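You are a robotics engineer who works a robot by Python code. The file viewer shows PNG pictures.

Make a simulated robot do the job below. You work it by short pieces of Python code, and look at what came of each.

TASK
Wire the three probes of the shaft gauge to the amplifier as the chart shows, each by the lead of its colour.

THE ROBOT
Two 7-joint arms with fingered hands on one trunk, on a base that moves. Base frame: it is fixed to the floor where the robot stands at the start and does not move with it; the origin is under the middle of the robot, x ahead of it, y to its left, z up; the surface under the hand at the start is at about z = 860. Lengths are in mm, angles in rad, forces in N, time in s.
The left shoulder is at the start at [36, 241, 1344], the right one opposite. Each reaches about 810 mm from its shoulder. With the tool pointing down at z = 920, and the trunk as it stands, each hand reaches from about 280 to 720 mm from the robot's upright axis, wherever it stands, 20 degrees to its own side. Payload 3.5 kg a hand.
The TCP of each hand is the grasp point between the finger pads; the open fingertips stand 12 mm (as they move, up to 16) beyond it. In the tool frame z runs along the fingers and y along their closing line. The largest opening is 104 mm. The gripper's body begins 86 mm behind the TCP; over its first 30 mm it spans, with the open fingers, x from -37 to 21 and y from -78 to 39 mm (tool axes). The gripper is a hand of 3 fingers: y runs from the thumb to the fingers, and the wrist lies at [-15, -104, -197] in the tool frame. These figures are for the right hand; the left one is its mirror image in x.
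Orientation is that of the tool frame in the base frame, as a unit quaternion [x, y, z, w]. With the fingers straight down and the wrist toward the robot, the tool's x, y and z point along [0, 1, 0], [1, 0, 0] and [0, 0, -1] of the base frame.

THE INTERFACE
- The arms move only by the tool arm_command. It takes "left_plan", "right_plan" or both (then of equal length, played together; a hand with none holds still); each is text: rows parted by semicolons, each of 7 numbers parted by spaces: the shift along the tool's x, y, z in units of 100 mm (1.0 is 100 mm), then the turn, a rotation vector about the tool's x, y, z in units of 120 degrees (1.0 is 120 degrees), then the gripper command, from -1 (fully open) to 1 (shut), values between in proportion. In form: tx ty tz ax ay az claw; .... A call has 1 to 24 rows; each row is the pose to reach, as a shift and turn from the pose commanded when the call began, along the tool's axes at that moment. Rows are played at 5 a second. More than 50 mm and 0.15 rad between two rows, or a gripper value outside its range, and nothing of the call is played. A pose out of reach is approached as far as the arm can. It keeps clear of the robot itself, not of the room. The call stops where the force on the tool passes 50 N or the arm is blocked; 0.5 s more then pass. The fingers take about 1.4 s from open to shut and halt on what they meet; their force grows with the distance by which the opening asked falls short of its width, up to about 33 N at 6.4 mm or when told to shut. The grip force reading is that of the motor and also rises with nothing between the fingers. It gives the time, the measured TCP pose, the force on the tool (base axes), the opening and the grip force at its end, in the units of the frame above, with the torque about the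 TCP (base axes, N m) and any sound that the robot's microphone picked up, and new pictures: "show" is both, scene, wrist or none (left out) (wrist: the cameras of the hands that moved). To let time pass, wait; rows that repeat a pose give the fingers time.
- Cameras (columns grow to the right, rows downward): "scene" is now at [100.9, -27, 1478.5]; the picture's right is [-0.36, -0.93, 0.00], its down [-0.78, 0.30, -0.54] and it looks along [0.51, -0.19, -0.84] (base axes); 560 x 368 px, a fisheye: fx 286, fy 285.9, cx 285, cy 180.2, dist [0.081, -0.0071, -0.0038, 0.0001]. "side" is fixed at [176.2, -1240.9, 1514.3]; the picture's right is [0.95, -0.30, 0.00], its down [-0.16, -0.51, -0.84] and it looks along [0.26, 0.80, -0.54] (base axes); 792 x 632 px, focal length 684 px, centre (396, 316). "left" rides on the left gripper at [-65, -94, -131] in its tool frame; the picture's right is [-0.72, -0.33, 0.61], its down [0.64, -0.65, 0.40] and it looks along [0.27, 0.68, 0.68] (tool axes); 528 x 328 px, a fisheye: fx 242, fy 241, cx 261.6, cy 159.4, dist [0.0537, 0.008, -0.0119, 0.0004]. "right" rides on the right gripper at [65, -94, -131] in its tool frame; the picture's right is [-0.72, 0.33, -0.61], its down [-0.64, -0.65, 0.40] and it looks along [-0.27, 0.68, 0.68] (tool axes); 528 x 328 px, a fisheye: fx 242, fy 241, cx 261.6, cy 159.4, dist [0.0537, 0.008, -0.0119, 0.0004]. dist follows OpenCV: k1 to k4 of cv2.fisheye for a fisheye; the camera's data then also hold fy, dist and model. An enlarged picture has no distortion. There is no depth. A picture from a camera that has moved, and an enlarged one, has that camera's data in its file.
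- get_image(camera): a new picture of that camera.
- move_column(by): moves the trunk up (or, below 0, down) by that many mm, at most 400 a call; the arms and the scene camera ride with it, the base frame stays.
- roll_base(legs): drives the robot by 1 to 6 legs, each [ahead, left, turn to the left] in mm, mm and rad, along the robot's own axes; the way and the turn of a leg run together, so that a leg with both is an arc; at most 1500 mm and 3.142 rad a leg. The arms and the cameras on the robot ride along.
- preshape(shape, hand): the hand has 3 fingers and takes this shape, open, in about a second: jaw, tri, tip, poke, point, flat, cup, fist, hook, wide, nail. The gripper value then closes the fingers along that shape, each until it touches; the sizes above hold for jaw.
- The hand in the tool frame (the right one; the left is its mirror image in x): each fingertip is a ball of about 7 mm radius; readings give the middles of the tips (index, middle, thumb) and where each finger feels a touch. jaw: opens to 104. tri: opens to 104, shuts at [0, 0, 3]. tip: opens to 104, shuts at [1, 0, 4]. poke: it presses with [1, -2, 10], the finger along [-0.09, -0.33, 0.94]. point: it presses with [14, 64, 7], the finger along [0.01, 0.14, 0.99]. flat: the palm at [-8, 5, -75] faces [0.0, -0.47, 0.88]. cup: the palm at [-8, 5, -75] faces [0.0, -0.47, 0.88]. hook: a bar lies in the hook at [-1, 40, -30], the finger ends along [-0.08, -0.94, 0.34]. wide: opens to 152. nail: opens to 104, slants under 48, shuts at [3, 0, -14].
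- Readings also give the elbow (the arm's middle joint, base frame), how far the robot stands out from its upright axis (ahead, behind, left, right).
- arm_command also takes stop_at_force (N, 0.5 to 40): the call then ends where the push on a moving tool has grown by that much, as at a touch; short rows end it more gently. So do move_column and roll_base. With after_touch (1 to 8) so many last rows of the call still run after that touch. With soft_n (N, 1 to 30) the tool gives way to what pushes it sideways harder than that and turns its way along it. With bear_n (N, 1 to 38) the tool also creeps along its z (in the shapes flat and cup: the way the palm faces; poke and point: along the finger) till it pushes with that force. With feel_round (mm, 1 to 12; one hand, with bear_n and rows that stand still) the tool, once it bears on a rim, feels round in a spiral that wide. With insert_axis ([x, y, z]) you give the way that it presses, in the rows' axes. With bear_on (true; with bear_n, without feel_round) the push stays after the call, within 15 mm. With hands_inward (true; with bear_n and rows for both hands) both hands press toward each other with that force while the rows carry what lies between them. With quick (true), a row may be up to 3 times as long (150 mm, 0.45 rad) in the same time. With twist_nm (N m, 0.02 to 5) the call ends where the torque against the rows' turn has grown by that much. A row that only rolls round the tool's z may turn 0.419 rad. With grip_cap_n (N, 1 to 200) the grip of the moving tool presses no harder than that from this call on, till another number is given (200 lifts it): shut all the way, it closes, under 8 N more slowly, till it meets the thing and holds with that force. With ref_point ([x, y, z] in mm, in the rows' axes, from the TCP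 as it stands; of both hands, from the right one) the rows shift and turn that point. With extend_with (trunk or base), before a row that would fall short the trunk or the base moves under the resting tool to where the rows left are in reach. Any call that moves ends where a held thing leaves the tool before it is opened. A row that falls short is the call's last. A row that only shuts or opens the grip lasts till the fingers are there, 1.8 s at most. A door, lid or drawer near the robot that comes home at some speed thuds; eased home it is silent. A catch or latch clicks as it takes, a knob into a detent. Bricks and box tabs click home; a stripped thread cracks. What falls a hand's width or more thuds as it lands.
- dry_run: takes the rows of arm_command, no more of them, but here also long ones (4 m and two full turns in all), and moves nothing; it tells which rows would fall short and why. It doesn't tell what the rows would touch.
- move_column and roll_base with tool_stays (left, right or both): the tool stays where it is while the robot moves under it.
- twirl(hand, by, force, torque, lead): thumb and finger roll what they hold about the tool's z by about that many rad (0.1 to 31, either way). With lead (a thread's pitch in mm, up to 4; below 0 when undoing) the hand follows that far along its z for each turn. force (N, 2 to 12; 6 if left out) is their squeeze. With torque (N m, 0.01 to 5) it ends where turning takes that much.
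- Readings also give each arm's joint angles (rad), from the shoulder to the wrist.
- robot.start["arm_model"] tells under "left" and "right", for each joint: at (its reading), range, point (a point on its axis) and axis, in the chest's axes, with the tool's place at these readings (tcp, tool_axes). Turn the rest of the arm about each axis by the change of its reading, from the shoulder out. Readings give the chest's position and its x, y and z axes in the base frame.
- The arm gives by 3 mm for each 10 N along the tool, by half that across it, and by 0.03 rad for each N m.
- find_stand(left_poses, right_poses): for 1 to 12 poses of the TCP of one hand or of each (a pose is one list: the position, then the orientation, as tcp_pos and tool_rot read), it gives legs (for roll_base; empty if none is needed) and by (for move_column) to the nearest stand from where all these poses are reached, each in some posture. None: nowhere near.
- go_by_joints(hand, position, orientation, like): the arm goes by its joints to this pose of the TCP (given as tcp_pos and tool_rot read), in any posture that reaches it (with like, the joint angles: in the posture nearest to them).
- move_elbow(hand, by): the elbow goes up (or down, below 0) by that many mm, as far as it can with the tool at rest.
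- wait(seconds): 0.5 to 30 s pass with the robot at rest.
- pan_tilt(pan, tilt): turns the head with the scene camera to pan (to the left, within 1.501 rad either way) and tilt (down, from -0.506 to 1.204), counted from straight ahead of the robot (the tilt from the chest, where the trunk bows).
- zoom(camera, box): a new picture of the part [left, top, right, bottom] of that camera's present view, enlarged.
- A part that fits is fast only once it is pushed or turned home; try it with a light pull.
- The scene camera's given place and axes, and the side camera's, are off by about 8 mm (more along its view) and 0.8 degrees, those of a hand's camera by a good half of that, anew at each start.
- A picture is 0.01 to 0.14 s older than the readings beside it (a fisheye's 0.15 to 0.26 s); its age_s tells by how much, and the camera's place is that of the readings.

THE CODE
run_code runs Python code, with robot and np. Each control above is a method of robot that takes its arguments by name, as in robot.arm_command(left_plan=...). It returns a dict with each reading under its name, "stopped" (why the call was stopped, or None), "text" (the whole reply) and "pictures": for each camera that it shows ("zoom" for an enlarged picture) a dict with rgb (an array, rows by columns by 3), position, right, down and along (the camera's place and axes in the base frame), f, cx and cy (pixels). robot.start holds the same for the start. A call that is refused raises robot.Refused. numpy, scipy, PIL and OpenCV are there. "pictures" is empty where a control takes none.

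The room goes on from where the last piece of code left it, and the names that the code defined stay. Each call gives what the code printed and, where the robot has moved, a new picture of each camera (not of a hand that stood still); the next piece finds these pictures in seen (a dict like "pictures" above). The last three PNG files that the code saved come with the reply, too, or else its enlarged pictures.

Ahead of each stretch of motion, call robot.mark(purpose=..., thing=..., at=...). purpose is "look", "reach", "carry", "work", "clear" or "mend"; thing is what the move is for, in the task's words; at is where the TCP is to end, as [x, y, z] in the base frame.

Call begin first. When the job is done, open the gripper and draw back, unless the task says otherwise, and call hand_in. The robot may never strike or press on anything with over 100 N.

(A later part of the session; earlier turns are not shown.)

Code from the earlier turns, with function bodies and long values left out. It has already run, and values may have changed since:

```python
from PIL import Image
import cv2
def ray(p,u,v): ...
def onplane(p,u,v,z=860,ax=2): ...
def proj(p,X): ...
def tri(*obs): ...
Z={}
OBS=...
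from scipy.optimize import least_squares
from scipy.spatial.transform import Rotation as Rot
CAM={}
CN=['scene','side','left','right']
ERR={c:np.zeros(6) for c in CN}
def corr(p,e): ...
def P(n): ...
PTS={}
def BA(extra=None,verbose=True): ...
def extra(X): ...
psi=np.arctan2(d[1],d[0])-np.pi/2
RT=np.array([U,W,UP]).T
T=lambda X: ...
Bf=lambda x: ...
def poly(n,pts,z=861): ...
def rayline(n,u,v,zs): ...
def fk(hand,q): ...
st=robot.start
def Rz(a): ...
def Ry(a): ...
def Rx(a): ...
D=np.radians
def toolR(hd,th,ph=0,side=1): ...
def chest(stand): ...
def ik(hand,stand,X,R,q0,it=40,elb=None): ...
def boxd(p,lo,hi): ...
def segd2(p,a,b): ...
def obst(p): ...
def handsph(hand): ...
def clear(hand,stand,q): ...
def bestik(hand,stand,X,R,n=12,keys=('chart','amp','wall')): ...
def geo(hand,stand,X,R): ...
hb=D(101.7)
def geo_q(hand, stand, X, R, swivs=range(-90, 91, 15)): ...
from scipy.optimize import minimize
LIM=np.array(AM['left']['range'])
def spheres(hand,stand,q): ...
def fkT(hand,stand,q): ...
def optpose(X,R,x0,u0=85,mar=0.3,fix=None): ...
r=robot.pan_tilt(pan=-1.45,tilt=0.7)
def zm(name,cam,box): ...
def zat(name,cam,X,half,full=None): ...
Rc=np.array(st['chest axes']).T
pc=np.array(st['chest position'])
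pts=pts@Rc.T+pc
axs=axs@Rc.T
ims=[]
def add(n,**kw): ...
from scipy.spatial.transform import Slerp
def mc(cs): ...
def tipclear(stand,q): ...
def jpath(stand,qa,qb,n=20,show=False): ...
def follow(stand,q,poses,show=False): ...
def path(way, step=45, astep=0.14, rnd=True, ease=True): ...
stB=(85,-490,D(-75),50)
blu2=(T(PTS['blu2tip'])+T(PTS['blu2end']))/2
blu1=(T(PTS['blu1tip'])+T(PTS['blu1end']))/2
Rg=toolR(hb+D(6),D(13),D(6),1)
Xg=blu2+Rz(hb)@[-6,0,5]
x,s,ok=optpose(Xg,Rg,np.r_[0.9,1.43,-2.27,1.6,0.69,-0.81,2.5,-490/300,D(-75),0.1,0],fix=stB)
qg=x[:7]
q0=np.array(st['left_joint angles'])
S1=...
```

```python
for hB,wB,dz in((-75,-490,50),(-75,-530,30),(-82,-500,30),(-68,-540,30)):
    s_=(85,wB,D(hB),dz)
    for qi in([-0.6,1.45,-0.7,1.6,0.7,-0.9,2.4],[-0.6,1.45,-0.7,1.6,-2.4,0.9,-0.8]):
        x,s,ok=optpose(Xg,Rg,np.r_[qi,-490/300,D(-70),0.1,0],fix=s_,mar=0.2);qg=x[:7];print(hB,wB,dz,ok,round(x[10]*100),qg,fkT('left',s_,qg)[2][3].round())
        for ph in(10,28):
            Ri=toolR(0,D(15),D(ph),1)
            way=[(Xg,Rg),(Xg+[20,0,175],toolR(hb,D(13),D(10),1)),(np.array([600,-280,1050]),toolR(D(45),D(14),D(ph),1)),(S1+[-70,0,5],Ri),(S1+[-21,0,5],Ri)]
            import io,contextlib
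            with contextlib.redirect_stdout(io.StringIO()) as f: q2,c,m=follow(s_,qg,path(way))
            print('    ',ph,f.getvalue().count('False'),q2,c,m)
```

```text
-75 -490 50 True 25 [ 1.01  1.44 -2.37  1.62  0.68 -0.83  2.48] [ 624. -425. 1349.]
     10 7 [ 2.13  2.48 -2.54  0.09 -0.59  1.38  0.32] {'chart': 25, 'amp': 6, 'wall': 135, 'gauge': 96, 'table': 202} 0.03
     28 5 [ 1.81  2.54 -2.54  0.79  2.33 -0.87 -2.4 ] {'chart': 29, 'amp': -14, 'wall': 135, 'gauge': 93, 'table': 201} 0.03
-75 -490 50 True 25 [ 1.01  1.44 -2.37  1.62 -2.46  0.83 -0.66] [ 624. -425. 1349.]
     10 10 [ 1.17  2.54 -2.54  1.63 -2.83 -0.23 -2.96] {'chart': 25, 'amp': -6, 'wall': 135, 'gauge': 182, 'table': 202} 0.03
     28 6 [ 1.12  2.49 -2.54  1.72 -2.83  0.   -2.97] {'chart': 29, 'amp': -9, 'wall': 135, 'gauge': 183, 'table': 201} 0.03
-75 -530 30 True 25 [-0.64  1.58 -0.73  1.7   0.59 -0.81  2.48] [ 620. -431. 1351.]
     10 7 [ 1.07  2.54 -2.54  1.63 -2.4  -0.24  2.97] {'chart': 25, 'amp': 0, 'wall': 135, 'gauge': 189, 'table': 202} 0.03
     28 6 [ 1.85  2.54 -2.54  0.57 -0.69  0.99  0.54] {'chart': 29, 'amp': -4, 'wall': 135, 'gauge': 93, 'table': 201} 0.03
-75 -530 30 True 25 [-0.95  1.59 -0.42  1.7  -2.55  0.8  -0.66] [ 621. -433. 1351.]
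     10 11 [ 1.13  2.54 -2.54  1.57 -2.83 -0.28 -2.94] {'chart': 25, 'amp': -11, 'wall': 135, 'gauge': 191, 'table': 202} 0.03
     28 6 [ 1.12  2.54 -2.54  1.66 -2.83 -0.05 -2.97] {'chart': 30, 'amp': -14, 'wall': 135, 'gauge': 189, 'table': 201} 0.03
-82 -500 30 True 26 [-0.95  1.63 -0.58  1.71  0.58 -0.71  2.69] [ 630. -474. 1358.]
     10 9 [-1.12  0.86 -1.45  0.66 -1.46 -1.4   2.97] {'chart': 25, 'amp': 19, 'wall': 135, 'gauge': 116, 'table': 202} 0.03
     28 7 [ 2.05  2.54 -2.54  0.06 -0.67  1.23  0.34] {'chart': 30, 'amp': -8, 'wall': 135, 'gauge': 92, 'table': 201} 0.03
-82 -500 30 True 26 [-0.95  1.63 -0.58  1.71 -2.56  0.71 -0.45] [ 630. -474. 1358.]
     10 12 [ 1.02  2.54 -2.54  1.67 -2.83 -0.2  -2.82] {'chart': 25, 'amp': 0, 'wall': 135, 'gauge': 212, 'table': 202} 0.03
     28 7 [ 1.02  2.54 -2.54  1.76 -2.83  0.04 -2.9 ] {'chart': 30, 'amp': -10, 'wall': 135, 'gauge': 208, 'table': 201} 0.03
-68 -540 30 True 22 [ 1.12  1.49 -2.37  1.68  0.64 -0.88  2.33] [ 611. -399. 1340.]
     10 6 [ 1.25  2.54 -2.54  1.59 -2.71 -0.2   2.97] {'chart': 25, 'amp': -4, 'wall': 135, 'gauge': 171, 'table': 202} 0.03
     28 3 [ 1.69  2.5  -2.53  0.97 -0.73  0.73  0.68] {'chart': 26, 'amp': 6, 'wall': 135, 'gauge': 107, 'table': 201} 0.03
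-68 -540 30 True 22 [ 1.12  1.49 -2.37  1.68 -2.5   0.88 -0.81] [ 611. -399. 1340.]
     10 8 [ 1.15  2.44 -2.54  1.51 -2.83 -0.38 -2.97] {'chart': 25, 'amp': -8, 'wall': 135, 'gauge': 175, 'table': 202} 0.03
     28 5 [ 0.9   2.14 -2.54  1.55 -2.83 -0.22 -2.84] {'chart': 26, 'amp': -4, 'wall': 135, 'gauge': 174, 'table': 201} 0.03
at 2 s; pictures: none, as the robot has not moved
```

```python
for s_ in((85,-490,D(-75),50),(85,-490,D(-65),30),(85,-430,D(-70),20)):
  for ph in(10,28):
    Ri=toolR(0,D(15),D(ph),1);o=geo_q('left',s_,S1+[-21,0,5],Ri);print(s_,ph)
    for m,c,q,E in sorted(o,key=lambda a:-a[0])[:5]: print('   ',round(m,2),c['chart'],c['amp'],q,E.round())
```

```text
(85, -490, np.float64(-1.3089969389957472), 50) 10
(85, -490, np.float64(-1.3089969389957472), 50) 28
    0.53 118 6 [ 2.44  1.93  1.28  1.04  1.76  1.12 -0.29] [ 568. -306. 1298.]
    0.48 136 6 [-0.66  0.26  1.92  1.04 -2.38  1.46  0.73] [ 383. -266. 1171.]
    0.35 159 6 [-0.8   0.23  1.71  1.04  0.99 -1.35 -2.32] [ 369. -243. 1190.]
    0.25 131 6 [-0.9   1.22 -1.54  1.04  1.64  1.04 -0.3 ] [ 566. -295. 1311.]
    0.22 161 6 [ 1.79  1.99  2.34  1.04  1.3   0.85 -0.27] [ 551. -265. 1340.]
(85, -490, np.float64(-1.1344640137963142), 30) 10
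    0.19 207 6 [-0.96  0.46  1.34  0.86 -1.55  1.37  0.79] [ 378. -170. 1215.]
    0.16 164 6 [-0.99  1.27 -1.29  0.86  1.34  1.28 -0.11] [ 533. -220. 1302.]
    0.15 164 6 [-1.    1.27 -1.28  0.86  1.33  1.27 -0.1 ] [ 533. -219. 1302.]
    0.15 211 6 [-1.    0.47  1.28  0.86  1.68 -1.33 -2.35] [ 378. -166. 1222.]
    0.13 213 6 [-1.02  0.48  1.25  0.86  1.71 -1.32 -2.36] [ 378. -164. 1225.]
(85, -490, np.float64(-1.1344640137963142), 30) 28
    0.45 175 6 [-0.7   0.28  1.57  1.29  0.9  -1.46 -2.16] [ 345. -216. 1154.]
    0.26 167 6 [ 1.78  1.64  2.29  1.29 -1.66 -0.85  2.75] [ 574. -260. 1347.]
    0.24 163 6 [-0.91  1.51 -1.35  1.29 -1.62 -0.88  2.74] [ 577. -265. 1343.]
    0.24 199 6 [-0.92  0.3   1.34  1.29  1.16 -1.27 -2.05] [ 335. -180. 1192.]
    0.21 201 6 [-0.94  0.31  1.32  1.29 -1.96  1.24  1.11] [ 335. -176. 1196.]
(85, -430, np.float64(-1.2217304763960306), 20) 10
    0.4 202 6 [-0.76  0.26  1.68  1.17  1.2  -1.58 -2.2 ] [ 358. -167. 1154.]
    0.33 146 6 [ 2.64  1.78  1.13  1.17  1.66  1.4  -0.26] [ 578. -234. 1293.]
    0.27 169 6 [-0.6   0.3   1.89  1.17  0.96 -1.73 -2.28] [ 377. -195. 1133.]
    0.24 161 6 [-0.56  0.31  1.94  1.17  0.89 -1.76 -2.31] [ 383. -202. 1129.]
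    0.15 128 6 [-0.44  0.36  2.1   1.17  0.67 -1.86 -2.41] [ 405. -224. 1120.]
(85, -430, np.float64(-1.2217304763960306), 20) 28
    0.6 167 6 [ 2.02  1.56  1.96  1.5   1.69  0.91 -0.51] [ 602. -262. 1346.]
    0.37 168 6 [-0.7   1.58 -1.59  1.5  -1.46 -0.91  2.63] [ 601. -261. 1346.]
    0.31 208 6 [-0.85  0.16  1.44  1.5   1.03 -1.37 -1.94] [ 322. -158. 1160.]
    0.18 111 6 [-0.33  0.22  1.96  1.5  -2.68  1.75  0.8 ] [ 379. -262. 1093.]
    0.12 170 6 [ 0.17  1.59 -2.45  1.5  -1.47 -0.89  2.63] [ 600. -259. 1348.]
at 2 s; pictures: none, as the robot has not moved
```

```python
def optnear(stand,X,R,qref,mar=0.25,wc=0.0,cmin=None):
    def eq(q):
        xx,RR,_=fkT('left',stand,q);return np.r_[(xx-X)/200,Rot.from_matrix(R@RR.T).as_rotvec()]
    cons=[{'type':'eq','fun':eq}]
    if cmin is not None:
        def ine(q):
            c,r,_=spheres('left',stand,q);return (obst(c)['chart']-r-cmin)/100
        cons.append({'type':'ineq','fun':ine})
    s=minimize(lambda q:((q-qref)**2).sum(),np.clip(qref,LIM[:,0]+mar,LIM[:,1]-mar),method='SLSQP',bounds=[(lo+mar,hi-mar) for lo,hi in LIM],constraints=cons,options=dict(maxiter=100))
    return s.x,s.success
for s_ in((85,-430,D(-70),20),(85,-450,D(-75),20),(85,-420,D(-78),20),(85,-450,D(-78),40),(85,-470,D(-72),20),(85,-400,D(-82),20)):
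    x,s,ok=optpose(Xg,Rg,np.r_[-0.64,1.45,-0.73,1.7,0.59,-0.81,2.48,-490/300,D(-70),0.1,0],fix=s_,mar=0.25);qg=x[:7]
    print(np.round([s_[1],np.degrees(s_[2]),s_[3]]),ok,round(x[10]*100),qg,fkT('left',s_,qg)[2][3].round())
    for ph in(20,28):
        qi,ok=optnear(s_,S1+[-21,0,5],toolR(0,D(15),D(ph),1),np.array([-0.5,1.5,-1.59,1.5,-1.46,-0.91,2.4]));print('     ',ph,ok,qi,fkT('left',s_,qi)[2][3].round())
d=robot.dry_run(left_plan='0 0 0.3 0 0 0 -1');print(d)
```

```text
[-430.  -70.   20.] True 24 [ 1.22  1.34 -2.32  1.64  0.84 -1.03  2.27] [ 622. -357. 1321.]
      20 True [-0.65  1.5  -1.72  1.37 -1.52 -1.11  2.75] [ 593. -248. 1328.]
      28 True [-0.6   1.58 -1.69  1.5  -1.46 -0.9   2.63] [ 601. -261. 1346.]
[-450.  -75.   20.] True 25 [ 1.15  1.49 -2.32  1.7   0.76 -0.97  2.33] [ 624. -377. 1332.]
      20 False [-0.9   1.45 -1.61  1.37 -1.49 -1.25  2.75] [ 600. -296. 1325.]
      28 True [-0.73  1.42 -1.74  1.35 -1.41 -1.07  2.72] [ 597. -296. 1312.]
[-420.  -78.   20.] True 26 [ 1.15  1.49 -2.32  1.69  0.81 -0.98  2.35] [ 628. -376. 1331.]
      20 False [-0.9   1.37 -1.62  1.34 -1.42 -1.25  2.75] [ 597. -277. 1310.]
      28 True [-0.73  1.42 -1.74  1.42 -1.36 -1.08  2.68] [ 605. -294. 1314.]
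[-450.  -78.   40.] True 26 [ 1.03  1.47 -2.32  1.65  0.75 -0.88  2.44] [ 627. -408. 1344.]
      20 False [-0.9   1.35 -1.67  1.31 -1.44 -1.32  2.75] [ 595. -303. 1328.]
      28 False [-0.9   1.3  -1.56  1.23 -1.41 -1.06  2.75] [ 587. -294. 1315.]
[-470.  -72.   20.] True 24 [ 1.16  1.47 -2.32  1.7   0.75 -0.98  2.31] [ 621. -374. 1330.]
      20 False [-0.9   1.47 -1.53  1.34 -1.56 -1.18  2.75] [ 593. -294. 1326.]
      28 True [-0.71  1.44 -1.74  1.31 -1.45 -1.05  2.74] [ 591. -293. 1315.]
[-400.  -82.   20.] True 26 [ 1.12  1.52 -2.32  1.69  0.82 -0.95  2.37] [ 629. -383. 1335.]
      20 False [-0.9   1.33 -1.67  1.36 -1.36 -1.31  2.75] [ 600. -283. 1303.]
      28 True [-0.78  1.38 -1.74  1.44 -1.31 -1.12  2.69] [ 608. -300. 1306.]
{'stopped': None, 'text': 'every row is in reach\nleft fingertips at the last pose, as now bent (base frame): [[571.0, -21.0, 1194.0], [572.0, -4.0, 1193.0], [454.0, -15.0, 1195.0]]', 'every row is in reach': '', 'left fingertips at the last pose, as now bent (base frame)': [[571.0, -21.0, 1194.0], [572.0, -4.0, 1193.0], [454.0, -15.0, 1195.0]], 'pictures': {}}
at 2 s; pictures: scene, side
```

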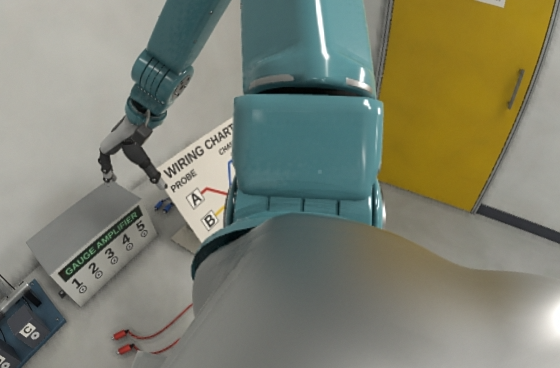

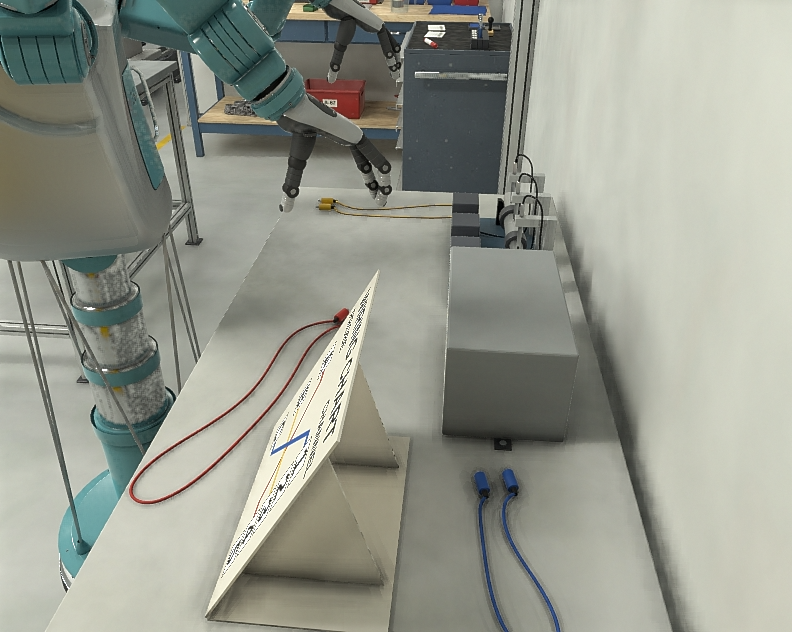

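```python
def standnow(r):
    x,y,h=r['robot x, y, heading'];t=T([x,y,0]);return (t[0],t[1],h-psi,r['chest position'][2]-1345.6)
def pose(r,hand='left'): return T(r[hand+'_tcp_pos']),RT.T@Rot.from_quat(r[hand+'_tool_rot']).as_matrix()
def rep(r,hand='left'):
    X,R=pose(r,hand)
    print('t',r['time_s'],'stopped',r['stopped'],'X',X.round(1),'F',T(r[hand+'_contact_force']).round(1),'tq',T(r[hand+'_wrist_torque']).round(2),'open',r[hand+'_opening'],'grip',r[hand+'_grasp_force'])
    print('   q',r[hand+'_joint angles'],'elbow',T(r[hand+'_elbow']).round(),'tips',r[hand+'_fingertips'])
    known=('time_s','left_tcp','left_tool','left_contact_force','left_wrist','left_opening','left_grasp','left_shape','left_fingertips:','left_joint','left_elbow','right_','trunk','robot x','stands','chest','head')
    for l in r['text'].split('\n'):
        if not l.startswith(known): print('   >',l)
robot.mark(purpose='reach',thing='blue lead, first plug',at=Bf(Xg).round().tolist())
s0=standnow(r);tg=(85,-440,D(-70));dv=Rz(tg[2]).T@[tg[0]-s0[0],tg[1]-s0[1],0]
legs=[[0,0,float(tg[2]-s0[2])],[float(dv[0]),float(dv[1]),0]];print(legs)
r=robot.roll_base(legs=legs);rep(r);stB=standnow(r);print(stB,np.degrees(stB[2]),r['chest position'],r['chest axes'])
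```

```text
[[0, 0, -1.6156793783757202], [442.521806252741, -70.31534865803299, 0]]
t 8.5 stopped None X [ 252.2 -926.8 1227.6] F [0.2 0.5 0. ] tq [-0.06 -0.01 -0.01] open 103.4 grip 0.0
   q [1.258, -0.038, -0.838, 1.571, 0.422, -1.965, 0.934] elbow [ 398. -677. 1255.] tips [[-5.8, 58.3, 2.0], [11.3, 58.3, 3.7], [-0.1, -59.1, 1.6]]
(np.float64(89.00437752598899), np.float64(-442.1596100744744), np.float64(-1.2160510980203105), 0.0) -69.67459558881338 [-90.1, -456.3, 1345.6] [[-0.0452, -0.9981, -0.0421], [0.999, -0.0452, -0.0004], [-0.0015, -0.042, 0.9991]]
at 8 s; pictures: scene, right, left, side
```

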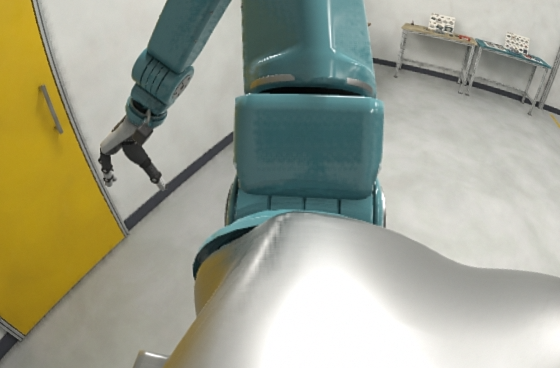

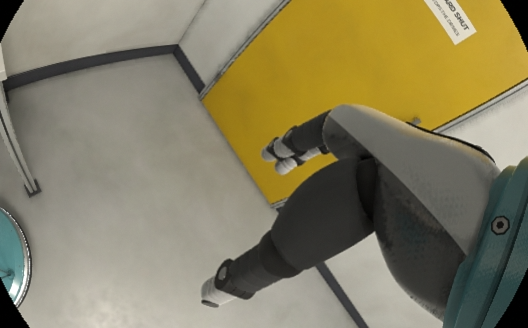

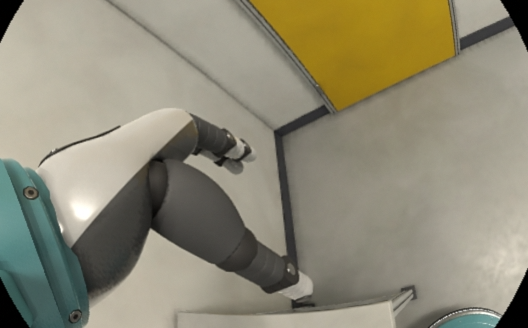

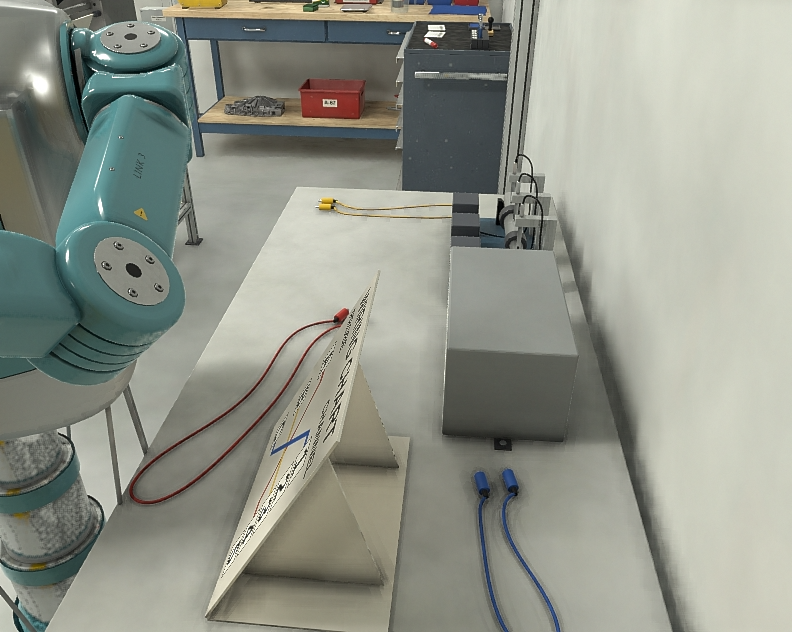

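```python
x,s,ok=optpose(Xg,Rg,np.r_[1.2,1.4,-2.3,1.7,0.8,-1.0,2.3,-490/300,D(-70),0.1,0],fix=stB,mar=0.22);qg=x[:7];print(ok,x[10]*100,qg,fkT('left',stB,qg)[2].round())
q0=np.array(r['left_joint angles']);print(fkT('left',stB,q0)[0],pose(r)[0])
for dzz,du in((70,15),(110,25),(150,30)):
    X1=Xg+[du,0,dzz];q1,ok=optnear(stB,X1,Rg,qg,mar=0.22);print(dzz,ok,q1,fkT('left',stB,q1)[2][3].round(),jpath(stB,q0,q1,30),jpath(stB,q1,qg)[0])
jpath(stB,q0,q1,16,True)
```

```text
True 24.259481090732386 [ 1.31  1.42 -2.35  1.74  0.81 -1.09  2.24] [[ 264. -414. 1346.]
 [ 327. -391. 1346.]
 [ 415. -372. 1343.]
 [ 624. -344. 1313.]
 [ 646. -391. 1235.]
 [ 631. -498. 1079.]
 [ 655. -480. 1033.]]
[ 255.96 -935.13 1271.69] [ 252.17 -926.8  1227.6 ]
70 True [ 1.42  1.64 -2.18  1.87  0.84 -1.28  1.99] [ 611. -287. 1330.] ({'chart': 39, 'amp': 74, 'wall': 125, 'gauge': 379, 'table': 249}, {'chart': 113, 'amp': 73, 'wall': 134, 'gauge': 449, 'table': 68}) {'chart': 24, 'amp': 74, 'wall': 133, 'gauge': 379, 'table': 179}
110 True [ 1.45  1.72 -2.05  1.92  0.87 -1.39  1.86] [ 602. -265. 1335.] ({'chart': 54, 'amp': 74, 'wall': 114, 'gauge': 370, 'table': 289}, {'chart': 116, 'amp': 73, 'wall': 122, 'gauge': 449, 'table': 108}) {'chart': 24, 'amp': 74, 'wall': 123, 'gauge': 370, 'table': 179}
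150 True [ 1.47  1.79 -1.93  1.96  0.91 -1.49  1.76] [ 595. -249. 1339.] ({'chart': 75, 'amp': 84, 'wall': 109, 'gauge': 364, 'table': 329}, {'chart': 110, 'amp': 74, 'wall': 117, 'gauge': 449, 'table': 148}) {'chart': 24, 'amp': 74, 'wall': 118, 'gauge': 364, 'table': 179}
[ 256. -935. 1272.] 170 412
[ 302. -939. 1258.] 148 379
[ 350. -937. 1244.] 132 344
[ 399. -930. 1229.] 122 308
[ 448. -918. 1214.] 118 270
[ 496. -899. 1198.] 120 231
[ 543. -874. 1182.] 125 194
[ 588. -843. 1166.] 133 159
[ 629. -806. 1149.] 131 129
[ 666. -764. 1132.] 105 112
[ 697. -716. 1114.] 92 112
[ 720. -664. 1096.] 88 129
[ 736. -610. 1079.] 74 148
[ 744. -554. 1060.] 80 161
[ 742. -498. 1042.] 91 167
[ 732. -445. 1024.] 98 152
at 8 s; pictures: none, as the robot has not moved
```

```python
def chest(stand):
    u,w,h,dz=stand
    return np.array([u,w,0])+Rz(h)@np.array([14.5,0.5,0])+[0,0,1345.6+dz],Rz(h)@Ry(0.043)
print(fkT('left',stB,q0)[0],pose(r)[0],chest(stB)[0],T(r['chest position']))
x,s,ok=optpose(Xg,Rg,np.r_[1.2,1.4,-2.3,1.7,0.8,-1.0,2.3,-490/300,D(-70),0.1,0],fix=stB,mar=0.22);qg=x[:7];print(ok,x[10]*100,qg,fkT('left',stB,qg)[2].round())
for dzz,du in((70,15),(110,25),(150,30)):
    X1=Xg+[du,0,dzz];q1,ok=optnear(stB,X1,Rg,qg,mar=0.22);print(dzz,ok,q1,fkT('left',stB,q1)[2][3].round(),jpath(stB,q0,q1,30),jpath(stB,q1,qg)[0])
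jpath(stB,q0,q1,16,True)
```

```text
[ 253.09 -927.38 1228.32] [ 252.17 -926.8  1227.6 ] [  94.51 -455.58 1345.6 ] [  93.77 -455.56 1345.6 ]
True 24.20018054006389 [ 1.4   1.43 -2.35  1.74  0.81 -1.09  2.24] [[ 264. -414. 1345.]
 [ 327. -391. 1345.]
 [ 415. -371. 1342.]
 [ 624. -342. 1312.]
 [ 646. -390. 1234.]
 [ 631. -498. 1079.]
 [ 655. -480. 1033.]]
70 True [ 1.51  1.64 -2.18  1.88  0.84 -1.29  1.99] [ 611. -286. 1328.] ({'chart': 32, 'amp': 74, 'wall': 125, 'gauge': 378, 'table': 249}, {'chart': 113, 'amp': 73, 'wall': 134, 'gauge': 449, 'table': 68}) {'chart': 24, 'amp': 74, 'wall': 133, 'gauge': 378, 'table': 179}
110 True [ 1.54  1.73 -2.05  1.92  0.87 -1.39  1.86] [ 602. -264. 1333.] ({'chart': 49, 'amp': 74, 'wall': 114, 'gauge': 368, 'table': 289}, {'chart': 114, 'amp': 73, 'wall': 123, 'gauge': 449, 'table': 108}) {'chart': 24, 'amp': 74, 'wall': 123, 'gauge': 368, 'table': 179}
150 True [ 1.56  1.79 -1.93  1.97  0.91 -1.5   1.76] [ 594. -249. 1337.] ({'chart': 69, 'amp': 84, 'wall': 109, 'gauge': 362, 'table': 329}, {'chart': 105, 'amp': 74, 'wall': 118, 'gauge': 449, 'table': 148}) {'chart': 24, 'amp': 74, 'wall': 118, 'gauge': 362, 'table': 179}
[ 253. -927. 1228.] 153 393
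[ 299. -930. 1216.] 130 360
[ 347. -929. 1204.] 113 326
[ 396. -922. 1192.] 103 291
[ 445. -909. 1179.] 100 254
[ 493. -890. 1167.] 104 217
[ 541. -865. 1154.] 111 181
[ 586. -835. 1142.] 122 147
[ 627. -798. 1129.] 118 120
[ 664. -756. 1116.] 93 106
[ 695. -709. 1102.] 84 110
[ 719. -658. 1088.] 79 130
[ 735. -605. 1073.] 69 149
[ 743. -551. 1057.] 78 162
[ 742. -497. 1041.] 90 166
[ 732. -445. 1024.] 98 152
at 8 s; pictures: none, as the robot has not moved
```

```python
def goj(X,R,like):
    global r
    r=robot.go_by_joints(hand='left',position=Bf(X).tolist(),orientation=Rot.from_matrix(RT@R).as_quat().tolist(),like=[float(a) for a in like]);rep(r);return r
robot.mark(purpose='reach',thing='blue lead, first plug',at=Bf(Xg).round().tolist())
goj(X1,Rg,q1);print(r['chest position'],clear('left',standnow(r),np.array(r['left_joint angles'])))
```

```text
t 12.2 stopped None X [ 732.2 -444.9 1024.4] F [ 0.1  0.9 -0.3] tq [ 0.01  0.03 -0.01] open 103.4 grip 0.0
   q [1.398, 1.798, -1.785, 1.979, 0.934, -1.471, 1.775] elbow [ 594. -253. 1345.] tips [[-5.8, 58.3, 2.0], [11.3, 58.3, 3.7], [-0.1, -59.1, 1.6]]
[-89.9, -458.6, 1343.7] {'chart': 99, 'amp': 87, 'wall': 117, 'gauge': 369, 'table': 332}
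at 12 s; pictures: scene, left, side
```

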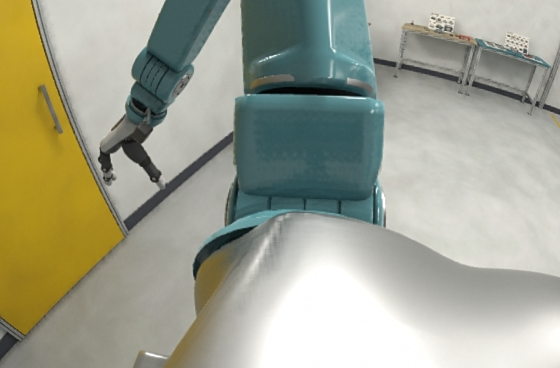

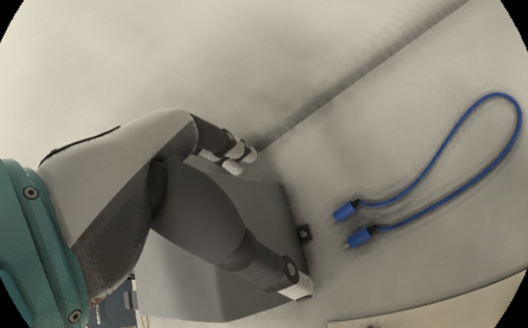

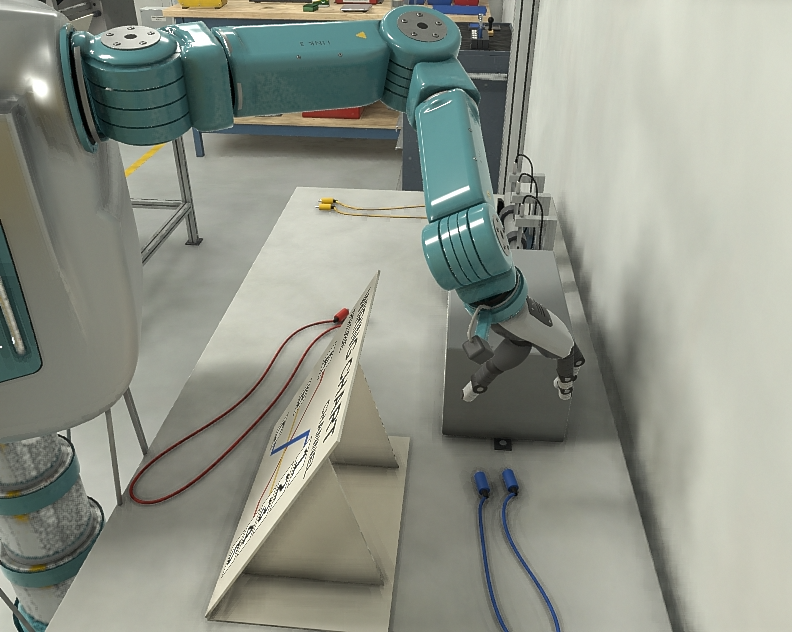

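```python
Z['l1']=seen['left'];CAM['l1']='left'
zm('l1_blue','left',[290,180,390,280])
zm('l1_amp','left',[230,160,350,328])
zm('side1_hand','side',[440,300,610,430])
pts=[(362,203),(390,198),(412,185),(440,150),(465,118),(490,97),(503,95),(518,107),(519,128),(495,163),(460,192),(420,213),(390,227),(376,229)]
poly('l1',pts,862)
```

```text
[[740.0, -454.0], [731.0, -489.0], [734.0, -518.0], [753.0, -564.0], [770.0, -607.0], [774.0, -645.0], [768.0, -659.0], [748.0, -665.0], [729.0, -653.0], [712.0, -610.0], [703.0, -563.0], [701.0, -514.0], [700.0, -476.0], [704.0, -459.0]] len 456.77230590671525
at 12 s; pictures: 037_zoom.png, 038_zoom.png, 039_zoom.png
```

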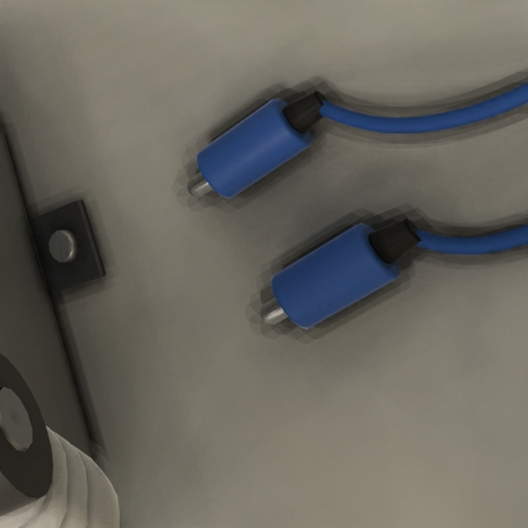

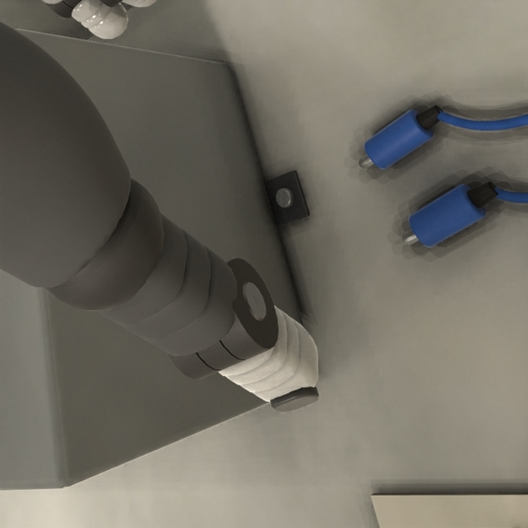

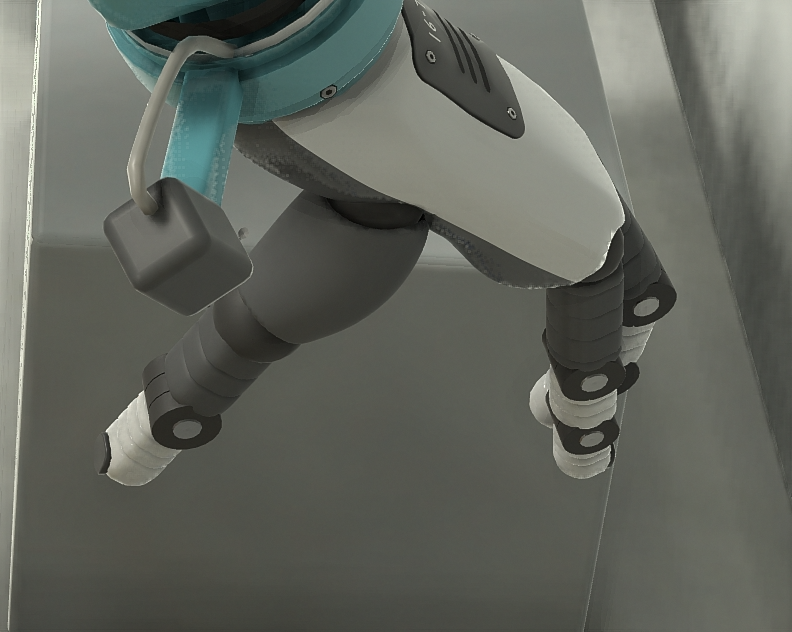

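```python
add('l1_blue',blu1tip=(190,190,2.5),blu1end=(322,103,2.5),blu2tip=(264,319,2.5),blu2end=(417,233,2.5),tabR=(60,246))
add('side_blue',tabR=(412,119));add('side_amp',tabR=(376,585))
add('l1_amp',ampTFR=(64,487,3),chartBL=(370,495,2));add('sc_blue',chartBL=(84,505,2));add('side_amp',chartBL=(121,569,2))
np.set_printoptions(precision=1,suppress=True)
BA(extra,False);print({c:(ERR[c][:3].round(1).tolist(),np.degrees(ERR[c][3:]).round(2).tolist()) for c in CN})
for k in('blu1tip','blu1end','blu2tip','blu2end','tabR','tabL','s1','C','ampBFR','chartTL'): print(k,T(PTS[k]),[np.round(proj(P(o[0]),PTS[k])-o[1:3],1).tolist() for o in OBS[k]])
def projN(p,X):
    c=(np.array(X)-p['position'])@np.array([p['right'],p['down'],p['along']]).T
    return np.c_[p['cx']+p['f']*c[:,0]/c[:,2],p['cy']+p['f']*c[:,1]/c[:,2]]
def cmask(rgb,col):
    a=rgb.astype(float);R_,G_,B_=a[...,0],a[...,1],a[...,2];s=a.sum(2)+10
    if col=='blue': return (B_-(R_+G_)/2)/s>0.10
    if col=='red': return (R_-(B_+G_)/2)/s>0.16
    return ((R_+G_)/2-B_)/s>0.20
def cylpts(c,a,L,rad,n=36):
    a=a/np.linalg.norm(a);e1=np.cross(a,[0.1,0.05,1]);e1/=np.linalg.norm(e1);e2=np.cross(a,e1);t=np.linspace(0,2*np.pi,n,endpoint=False)
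    ring=np.cos(t)[:,None]*e1+np.sin(t)[:,None]*e2;b=0.35
    return np.vstack([c+s*a*(L/2-k)+ring*(rad-b+k) for s in(-1,1) for k in(0,b)])
from scipy.spatial import ConvexHull
def hull(p,cT,aT,L,rad):
    uv=projN(p,cylpts(cT,aT,L,rad)@RT.T);return uv,ConvexHull(uv)
def contour(n,col,cT):
    p=P(n);m=cmask(p['rgb'],col).astype(np.uint8);m=cv2.morphologyEx(m,cv2.MORPH_CLOSE,np.ones((3,3),np.uint8))
    uv=proj(p,Bf(cT));cs,_=cv2.findContours(m,cv2.RETR_EXTERNAL,cv2.CHAIN_APPROX_NONE);cs=[c for c in cs if len(c)>25]
    c=max(cs,key=lambda c:cv2.pointPolygonTest(c,(float(uv[0]),float(uv[1])),True));return c[:,0,:].astype(float)
def dirv(hd,el): return np.array([np.cos(hd)*np.cos(el),np.sin(hd)*np.cos(el),np.sin(el)])
PL,PR=29.5,7.6
def fitplug(names,col,c0,hd,el=0,free='xyh',show=True,fs=1.5):
    cs={n:contour(n,col,c0) for n in names};full=np.r_[c0,hd,el,PL,PR];idx=['xyzheLr'.index(ch) for ch in free]
    def res(x):
        v=full.copy();v[idx]=x;out=[]
        for n in names:
            uv,H=hull(P(n),v[:3],dirv(v[3],v[4]),v[5],v[6]);out.append((cs[n]@H.equations[:,:2].T+H.equations[:,2]).max(1)+0.5)
        return np.concatenate(out)
    s=least_squares(res,full[idx],loss='soft_l1',f_scale=3);s=least_squares(res,s.x,loss='cauchy',f_scale=fs);full[idx]=s.x
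    print('fit',full[:3].round(2).tolist(),'hd',np.degrees(full[3:5]).round(1),'L,r',full[5:].round(2).tolist(),'med',np.median(np.abs(s.fun)).round(2))
    if show: overlay(names,full[:3],dirv(full[3],full[4]),L=full[5],rad=full[6])
    return full
def overlay(names,c,a,L=None,rad=None,pts=(),fn='v.png'):
    ims=[];L=L or PL;rad=rad or PR
    for n in names:
        p=P(n);im=p['rgb'].copy();uv,H=hull(p,c,a,L,rad);cv2.polylines(im,[(uv[H.vertices]*8).round().astype(np.int32)],True,(0,255,0),1,cv2.LINE_AA,3)
        for X in [c+a*(L/2+8.5),c-a*(L/2+10)]: cv2.drawMarker(im,tuple(int(round(t)) for t in proj(p,Bf(X))),(0,255,255),cv2.MARKER_CROSS,7)
        for X in pts: cv2.drawMarker(im,tuple(int(round(t)) for t in proj(p,Bf(X))),(255,0,255),cv2.MARKER_CROSS,9)
        ims.append(im)
    h=max(i.shape[0] for i in ims);Image.fromarray(np.hstack([np.pad(i,((0,h-i.shape[0]),(0,0),(0,0))) for i in ims])).save(fn)
f2=fitplug(['l1_blue','side_blue'],'blue',blu2,hb,free='xyzhLr',show=False)
fitplug(['l1_blue'],'blue',blu2,hb,free='xyhLr',show=False)
f1=fitplug(['l1_blue','side_blue'],'blue',blu1,hb,free='xyzhLr')
```

```text
{'scene': ([8.0, 3.5, 13.5], [0.89, 0.35, 0.02]), 'side': ([0.5, -1.3, 2.3], [0.24, 0.21, -0.1]), 'left': ([-0.4, -0.8, -0.8], [0.02, 0.06, -0.05]), 'right': ([0.9, -3.0, 7.6], [0.07, 0.18, -0.34])}
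blu1tip [ 733.5 -406.9  867.5] [[0.3, 0.6], [1.0, -0.2], [0.3, 2.1]]
blu1end [ 743.1 -453.2  867.9] [[0.0, 0.1], [-0.5, -0.7], [0.9, -2.5]]
blu2tip [ 696.8 -414.9  867.6] [[0.1, 0.2], [-0.2, -0.0], [-0.4, -0.8]]
blu2end [ 706.2 -461.4  868. ] [[0.0, -0.5], [-1.3, 0.4], [-1.6, -2.3]]
tabR [ 732.3 -355.8  864.8] [[0.7, 1.5], [0.7, 0.1], [1.2, -0.8]]
tabL [733.8 -32.8 864.6] [[0.6, -0.0], [0.1, -0.9], [0.3, 0.4], [0.0, -0.2], [-0.3, 1.3]]
s1 [648.3 -82.5 904.6] [[0.2, -0.2], [0.2, 0.1], [-0.6, -0.1], [0.6, 0.7]]
C [647.1  85.5 906. ] [[0.1, 0.3], [0.2, 0.0], [0.2, -0.5]]
ampBFR [ 648.4 -342.2  862.2] [[-1.2, 0.1], [0.5, -0.2], [-1.0, 1.0], [-0.4, -2.3]]
chartTL [ 561.9 -353.9 1125. ] [[1.5, -0.8], [-0.2, 0.2], [-0.5, 0.1]]
fit [701.64, -436.3, 866.27] hd [101.9   0. ] L,r [27.45, 7.31] med 1.08
fit [701.81, -437.82, 868.98] hd [102.1   0. ] L,r [27.36, 7.34] med 0.46
fit [760.98, -312.0, 701.42] hd [90.3  0. ] L,r [127.13, 10.61] med 10.43
at 12 s; pictures: v.png
```

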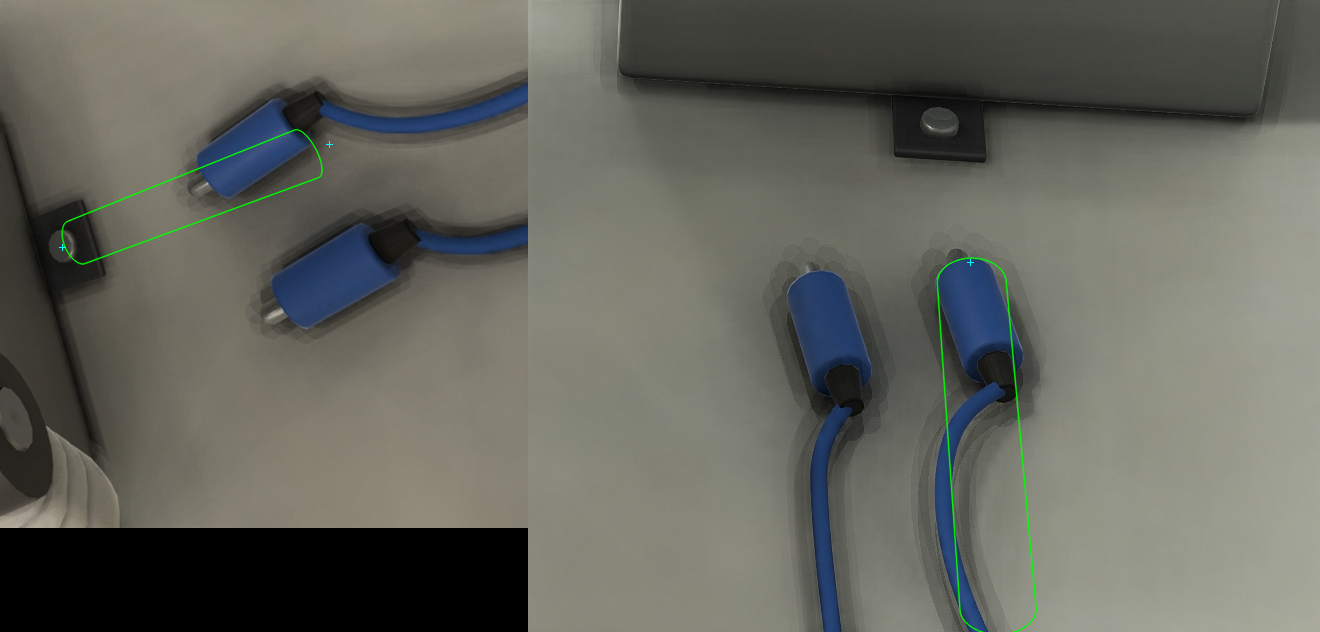

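```python
PL,PR=28.0,7.5
def fitplug(names,col,c0,hd,el=0,free='xyh',show=True,fs=1.2,gate=3.0,excl=None):
    full=np.r_[c0,hd,el,PL,PR];idx=['xyzheLr'.index(ch) for ch in free]
    allc={n:contour(n,col,c0) for n in names}
    if excl:
        for n in excl: allc[n]=allc[n][excl[n](allc[n][:,0],allc[n][:,1])]
    def sd(n,v,c):
        uv,H=hull(P(n),v[:3],dirv(v[3],v[4]),v[5],v[6]);return (c@H.equations[:,:2].T+H.equations[:,2]).max(1)+0.5
    for g in(gate,1.2,0.7):
        cs={}
        for n in names:
            p=P(n);sc=p['f']/((Bf(full[:3])-p['position'])@p['along']);cs[n]=allc[n][np.abs(sd(n,full,allc[n]))<g*sc]
        def res(x):
            v=full.copy();v[idx]=x;return np.concatenate([sd(n,v,cs[n]) for n in names])
        s=least_squares(res,full[idx],loss='cauchy',f_scale=fs*g,x_scale=np.array([1,1,1,.05,.05,1,1])[idx]);full[idx]=s.x
    print('fit',full[:3].round(2).tolist(),'hd,el',np.degrees(full[3:5]).round(1),'L,r',full[5:].round(2).tolist(),'med',np.median(np.abs(s.fun)).round(2),len(s.fun))
    if show: overlay(names,full[:3],dirv(full[3],full[4]),L=full[5],rad=full[6])
    return full
f2=fitplug(['l1_blue','side_blue'],'blue',np.array([701.6,-437,867.5]),hb,free='xyzhLr',show=False)
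f1=fitplug(['l1_blue','side_blue'],'blue',np.array([738.3,-429,867.5]),hb,free='xyzhLr')
```

```text
fit [701.74, -436.17, 865.67] hd,el [101.7   0. ] L,r [27.51, 7.29] med 0.75 548
fit [737.97, -429.27, 867.18] hd,el [101.7   0. ] L,r [27.96, 7.32] med 0.71 529
at 12 s; pictures: v.png
```

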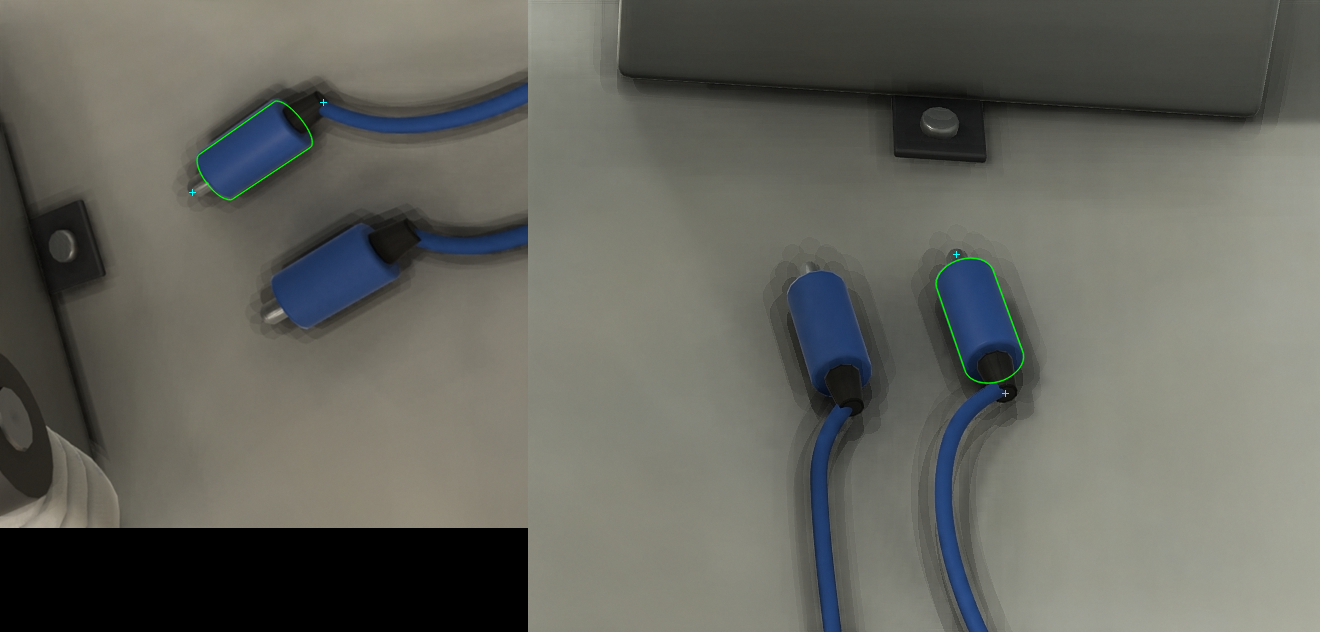

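```python
np.set_printoptions(precision=2,suppress=True)
gv=lambda o: float(np.clip(1-2*o/104,-1,1))
CMD=[X1.copy(),Rg.copy()]
def mkrows(poses,g,base=None):
    X0,R0=base if base is not None else CMD
    gs=g if hasattr(g,'__len__') else [g]*len(poses)
    rows=[]
    for (X,R),gg in zip(poses,gs):
        t=R0.T@(X-X0)/100;a=Rot.from_matrix(R0.T@R).as_rotvec()/D(120)
        rows.append(' '.join('%.5f'%v for v in np.r_[t,a,gg]))
    return '; '.join(rows)
def run(poses,g,**kw):
    global r
    r=robot.arm_command(left_plan=mkrows(poses,g),**kw);rep(r)
    if r['stopped'] or any(k in kw for k in('bear_n','soft_n','feel_round')): CMD[:]=pose(r)
    else: CMD[:]=[poses[-1][0].copy(),poses[-1][1].copy()]
    X,R=pose(r);print('   err',X-poses[-1][0],np.degrees(Rot.from_matrix(R@poses[-1][1].T).as_rotvec()))
    return r
def tipsT(r):
    X,R=pose(r);return np.array(r['left_fingertips'])@R.T+X
b1=f1[:3].copy();b1[2]=867.3
Rg=toolR(hb,D(14),D(2),1);Xg=b1+Rz(hb)@[-6.7,0,5.7]
Xa=Xg+[0,0,32]
pp=path([tuple(CMD),(Xg+[2,0,70],Rg),(Xa,Rg)],step=25)
q=np.array(r['left_joint angles']);print(follow(stB,q,pp+[(Xg,Rg)],True))
print(robot.dry_run(left_plan=mkrows(pp,gv(24)))['text'])
```

```text
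True [ 733. -443. 1012.] [ 1.38  1.77 -1.82  1.96  0.9  -1.43  1.8 ] 90 79 [ 598. -256. 1345.]
True [ 736. -441.  988.] [ 1.34  1.73 -1.88  1.93  0.85 -1.36  1.84] 73 73 [ 602. -265. 1342.]
True [ 739. -438.  965.] [ 1.31  1.69 -1.94  1.89  0.79 -1.29  1.9 ] 59 71 [ 607. -276. 1337.]
True [ 741. -436.  941.] [ 1.27  1.63 -1.99  1.85  0.73 -1.23  1.96] 49 70 [ 612. -288. 1331.]
True [ 740. -436.  917.] [ 1.23  1.57 -2.04  1.79  0.72 -1.18  2.02] 43 70 [ 616. -304. 1323.]
True [ 739. -436.  905.] [ 1.21  1.54 -2.05  1.76  0.71 -1.15  2.05] 41 70 [ 618. -312. 1319.]
True [ 739. -436.  873.] [ 1.16  1.44 -2.1   1.66  0.7  -1.07  2.13] 37 70 [ 622. -335. 1304.]
(array([ 1.16,  1.44, -2.1 ,  1.66,  0.7 , -1.07,  2.13]), {'chart': 37, 'amp': 70, 'wall': 111, 'gauge': 371, 'table': 171}, np.float64(0.46))
every row is in reach
left fingertips at the last pose, as now bent (base frame): [[568.0, -704.0, 899.0], [573.0, -688.0, 902.0], [455.0, -676.0, 905.0]]
at 12 s; pictures: scene, side
```

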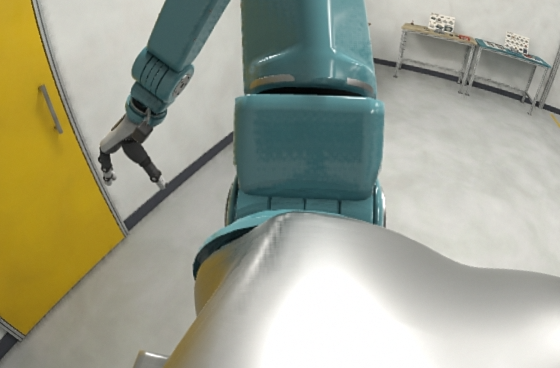

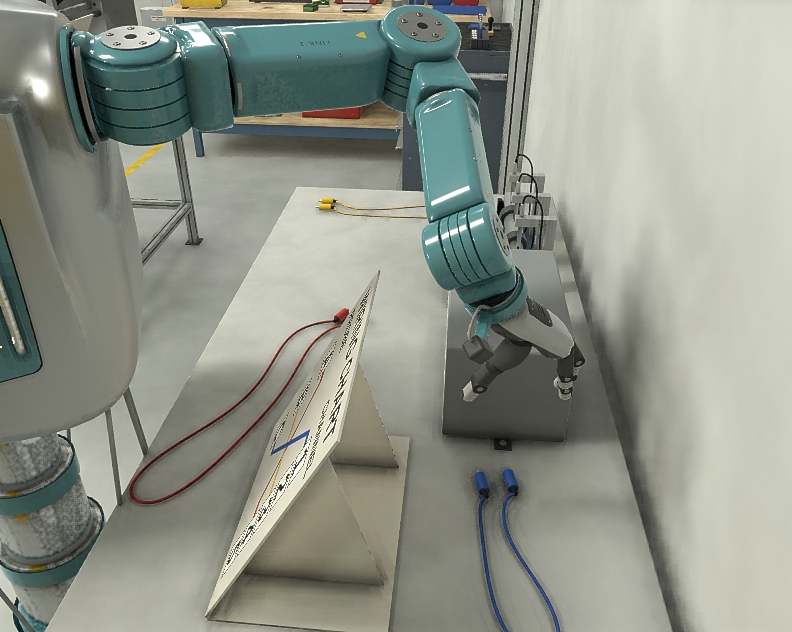

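```python
robot.mark(purpose='reach',thing='blue lead, first plug',at=Bf(Xg).round().tolist())
run(pp,gv(23));print(clear('left',standnow(r),np.array(r['left_joint angles'])),tipsT(r))
zat('l2_blue','left',b1+[0,0,10],55);zat('side2_blue','side',b1+[0,0,15],55)
overlay(['l2_blue','side2_blue'],b1,dirv(hb,0),pts=tipsT(r))
```

```text
t 13.9 stopped None X [ 739.8 -437.9  904.8] F [-0.5 -0.4  0.4] tq [-0.02  0.   -0.01] open 25.6 grip 2.1
   q [1.178, 1.553, -2.004, 1.77, 0.717, -1.157, 2.04] elbow [ 616. -311. 1318.] tips [[-6.0, 18.6, 3.8], [10.8, 19.4, 3.8], [0.6, -22.4, 3.7]]
   > left joints allow a turn about the tool's z of: [1.047, -2.094]
   err [ 0.49 -2.09 -0.2 ] [-0.04  0.17  0.08]
{'chart': 43, 'amp': 73, 'wall': 112, 'gauge': 389, 'table': 206} [[ 758.82 -438.97  898.96]
 [ 756.43 -422.81  902.99]
 [ 717.48 -441.07  902.21]]
at 14 s; pictures: scene, left, side, v.png
```

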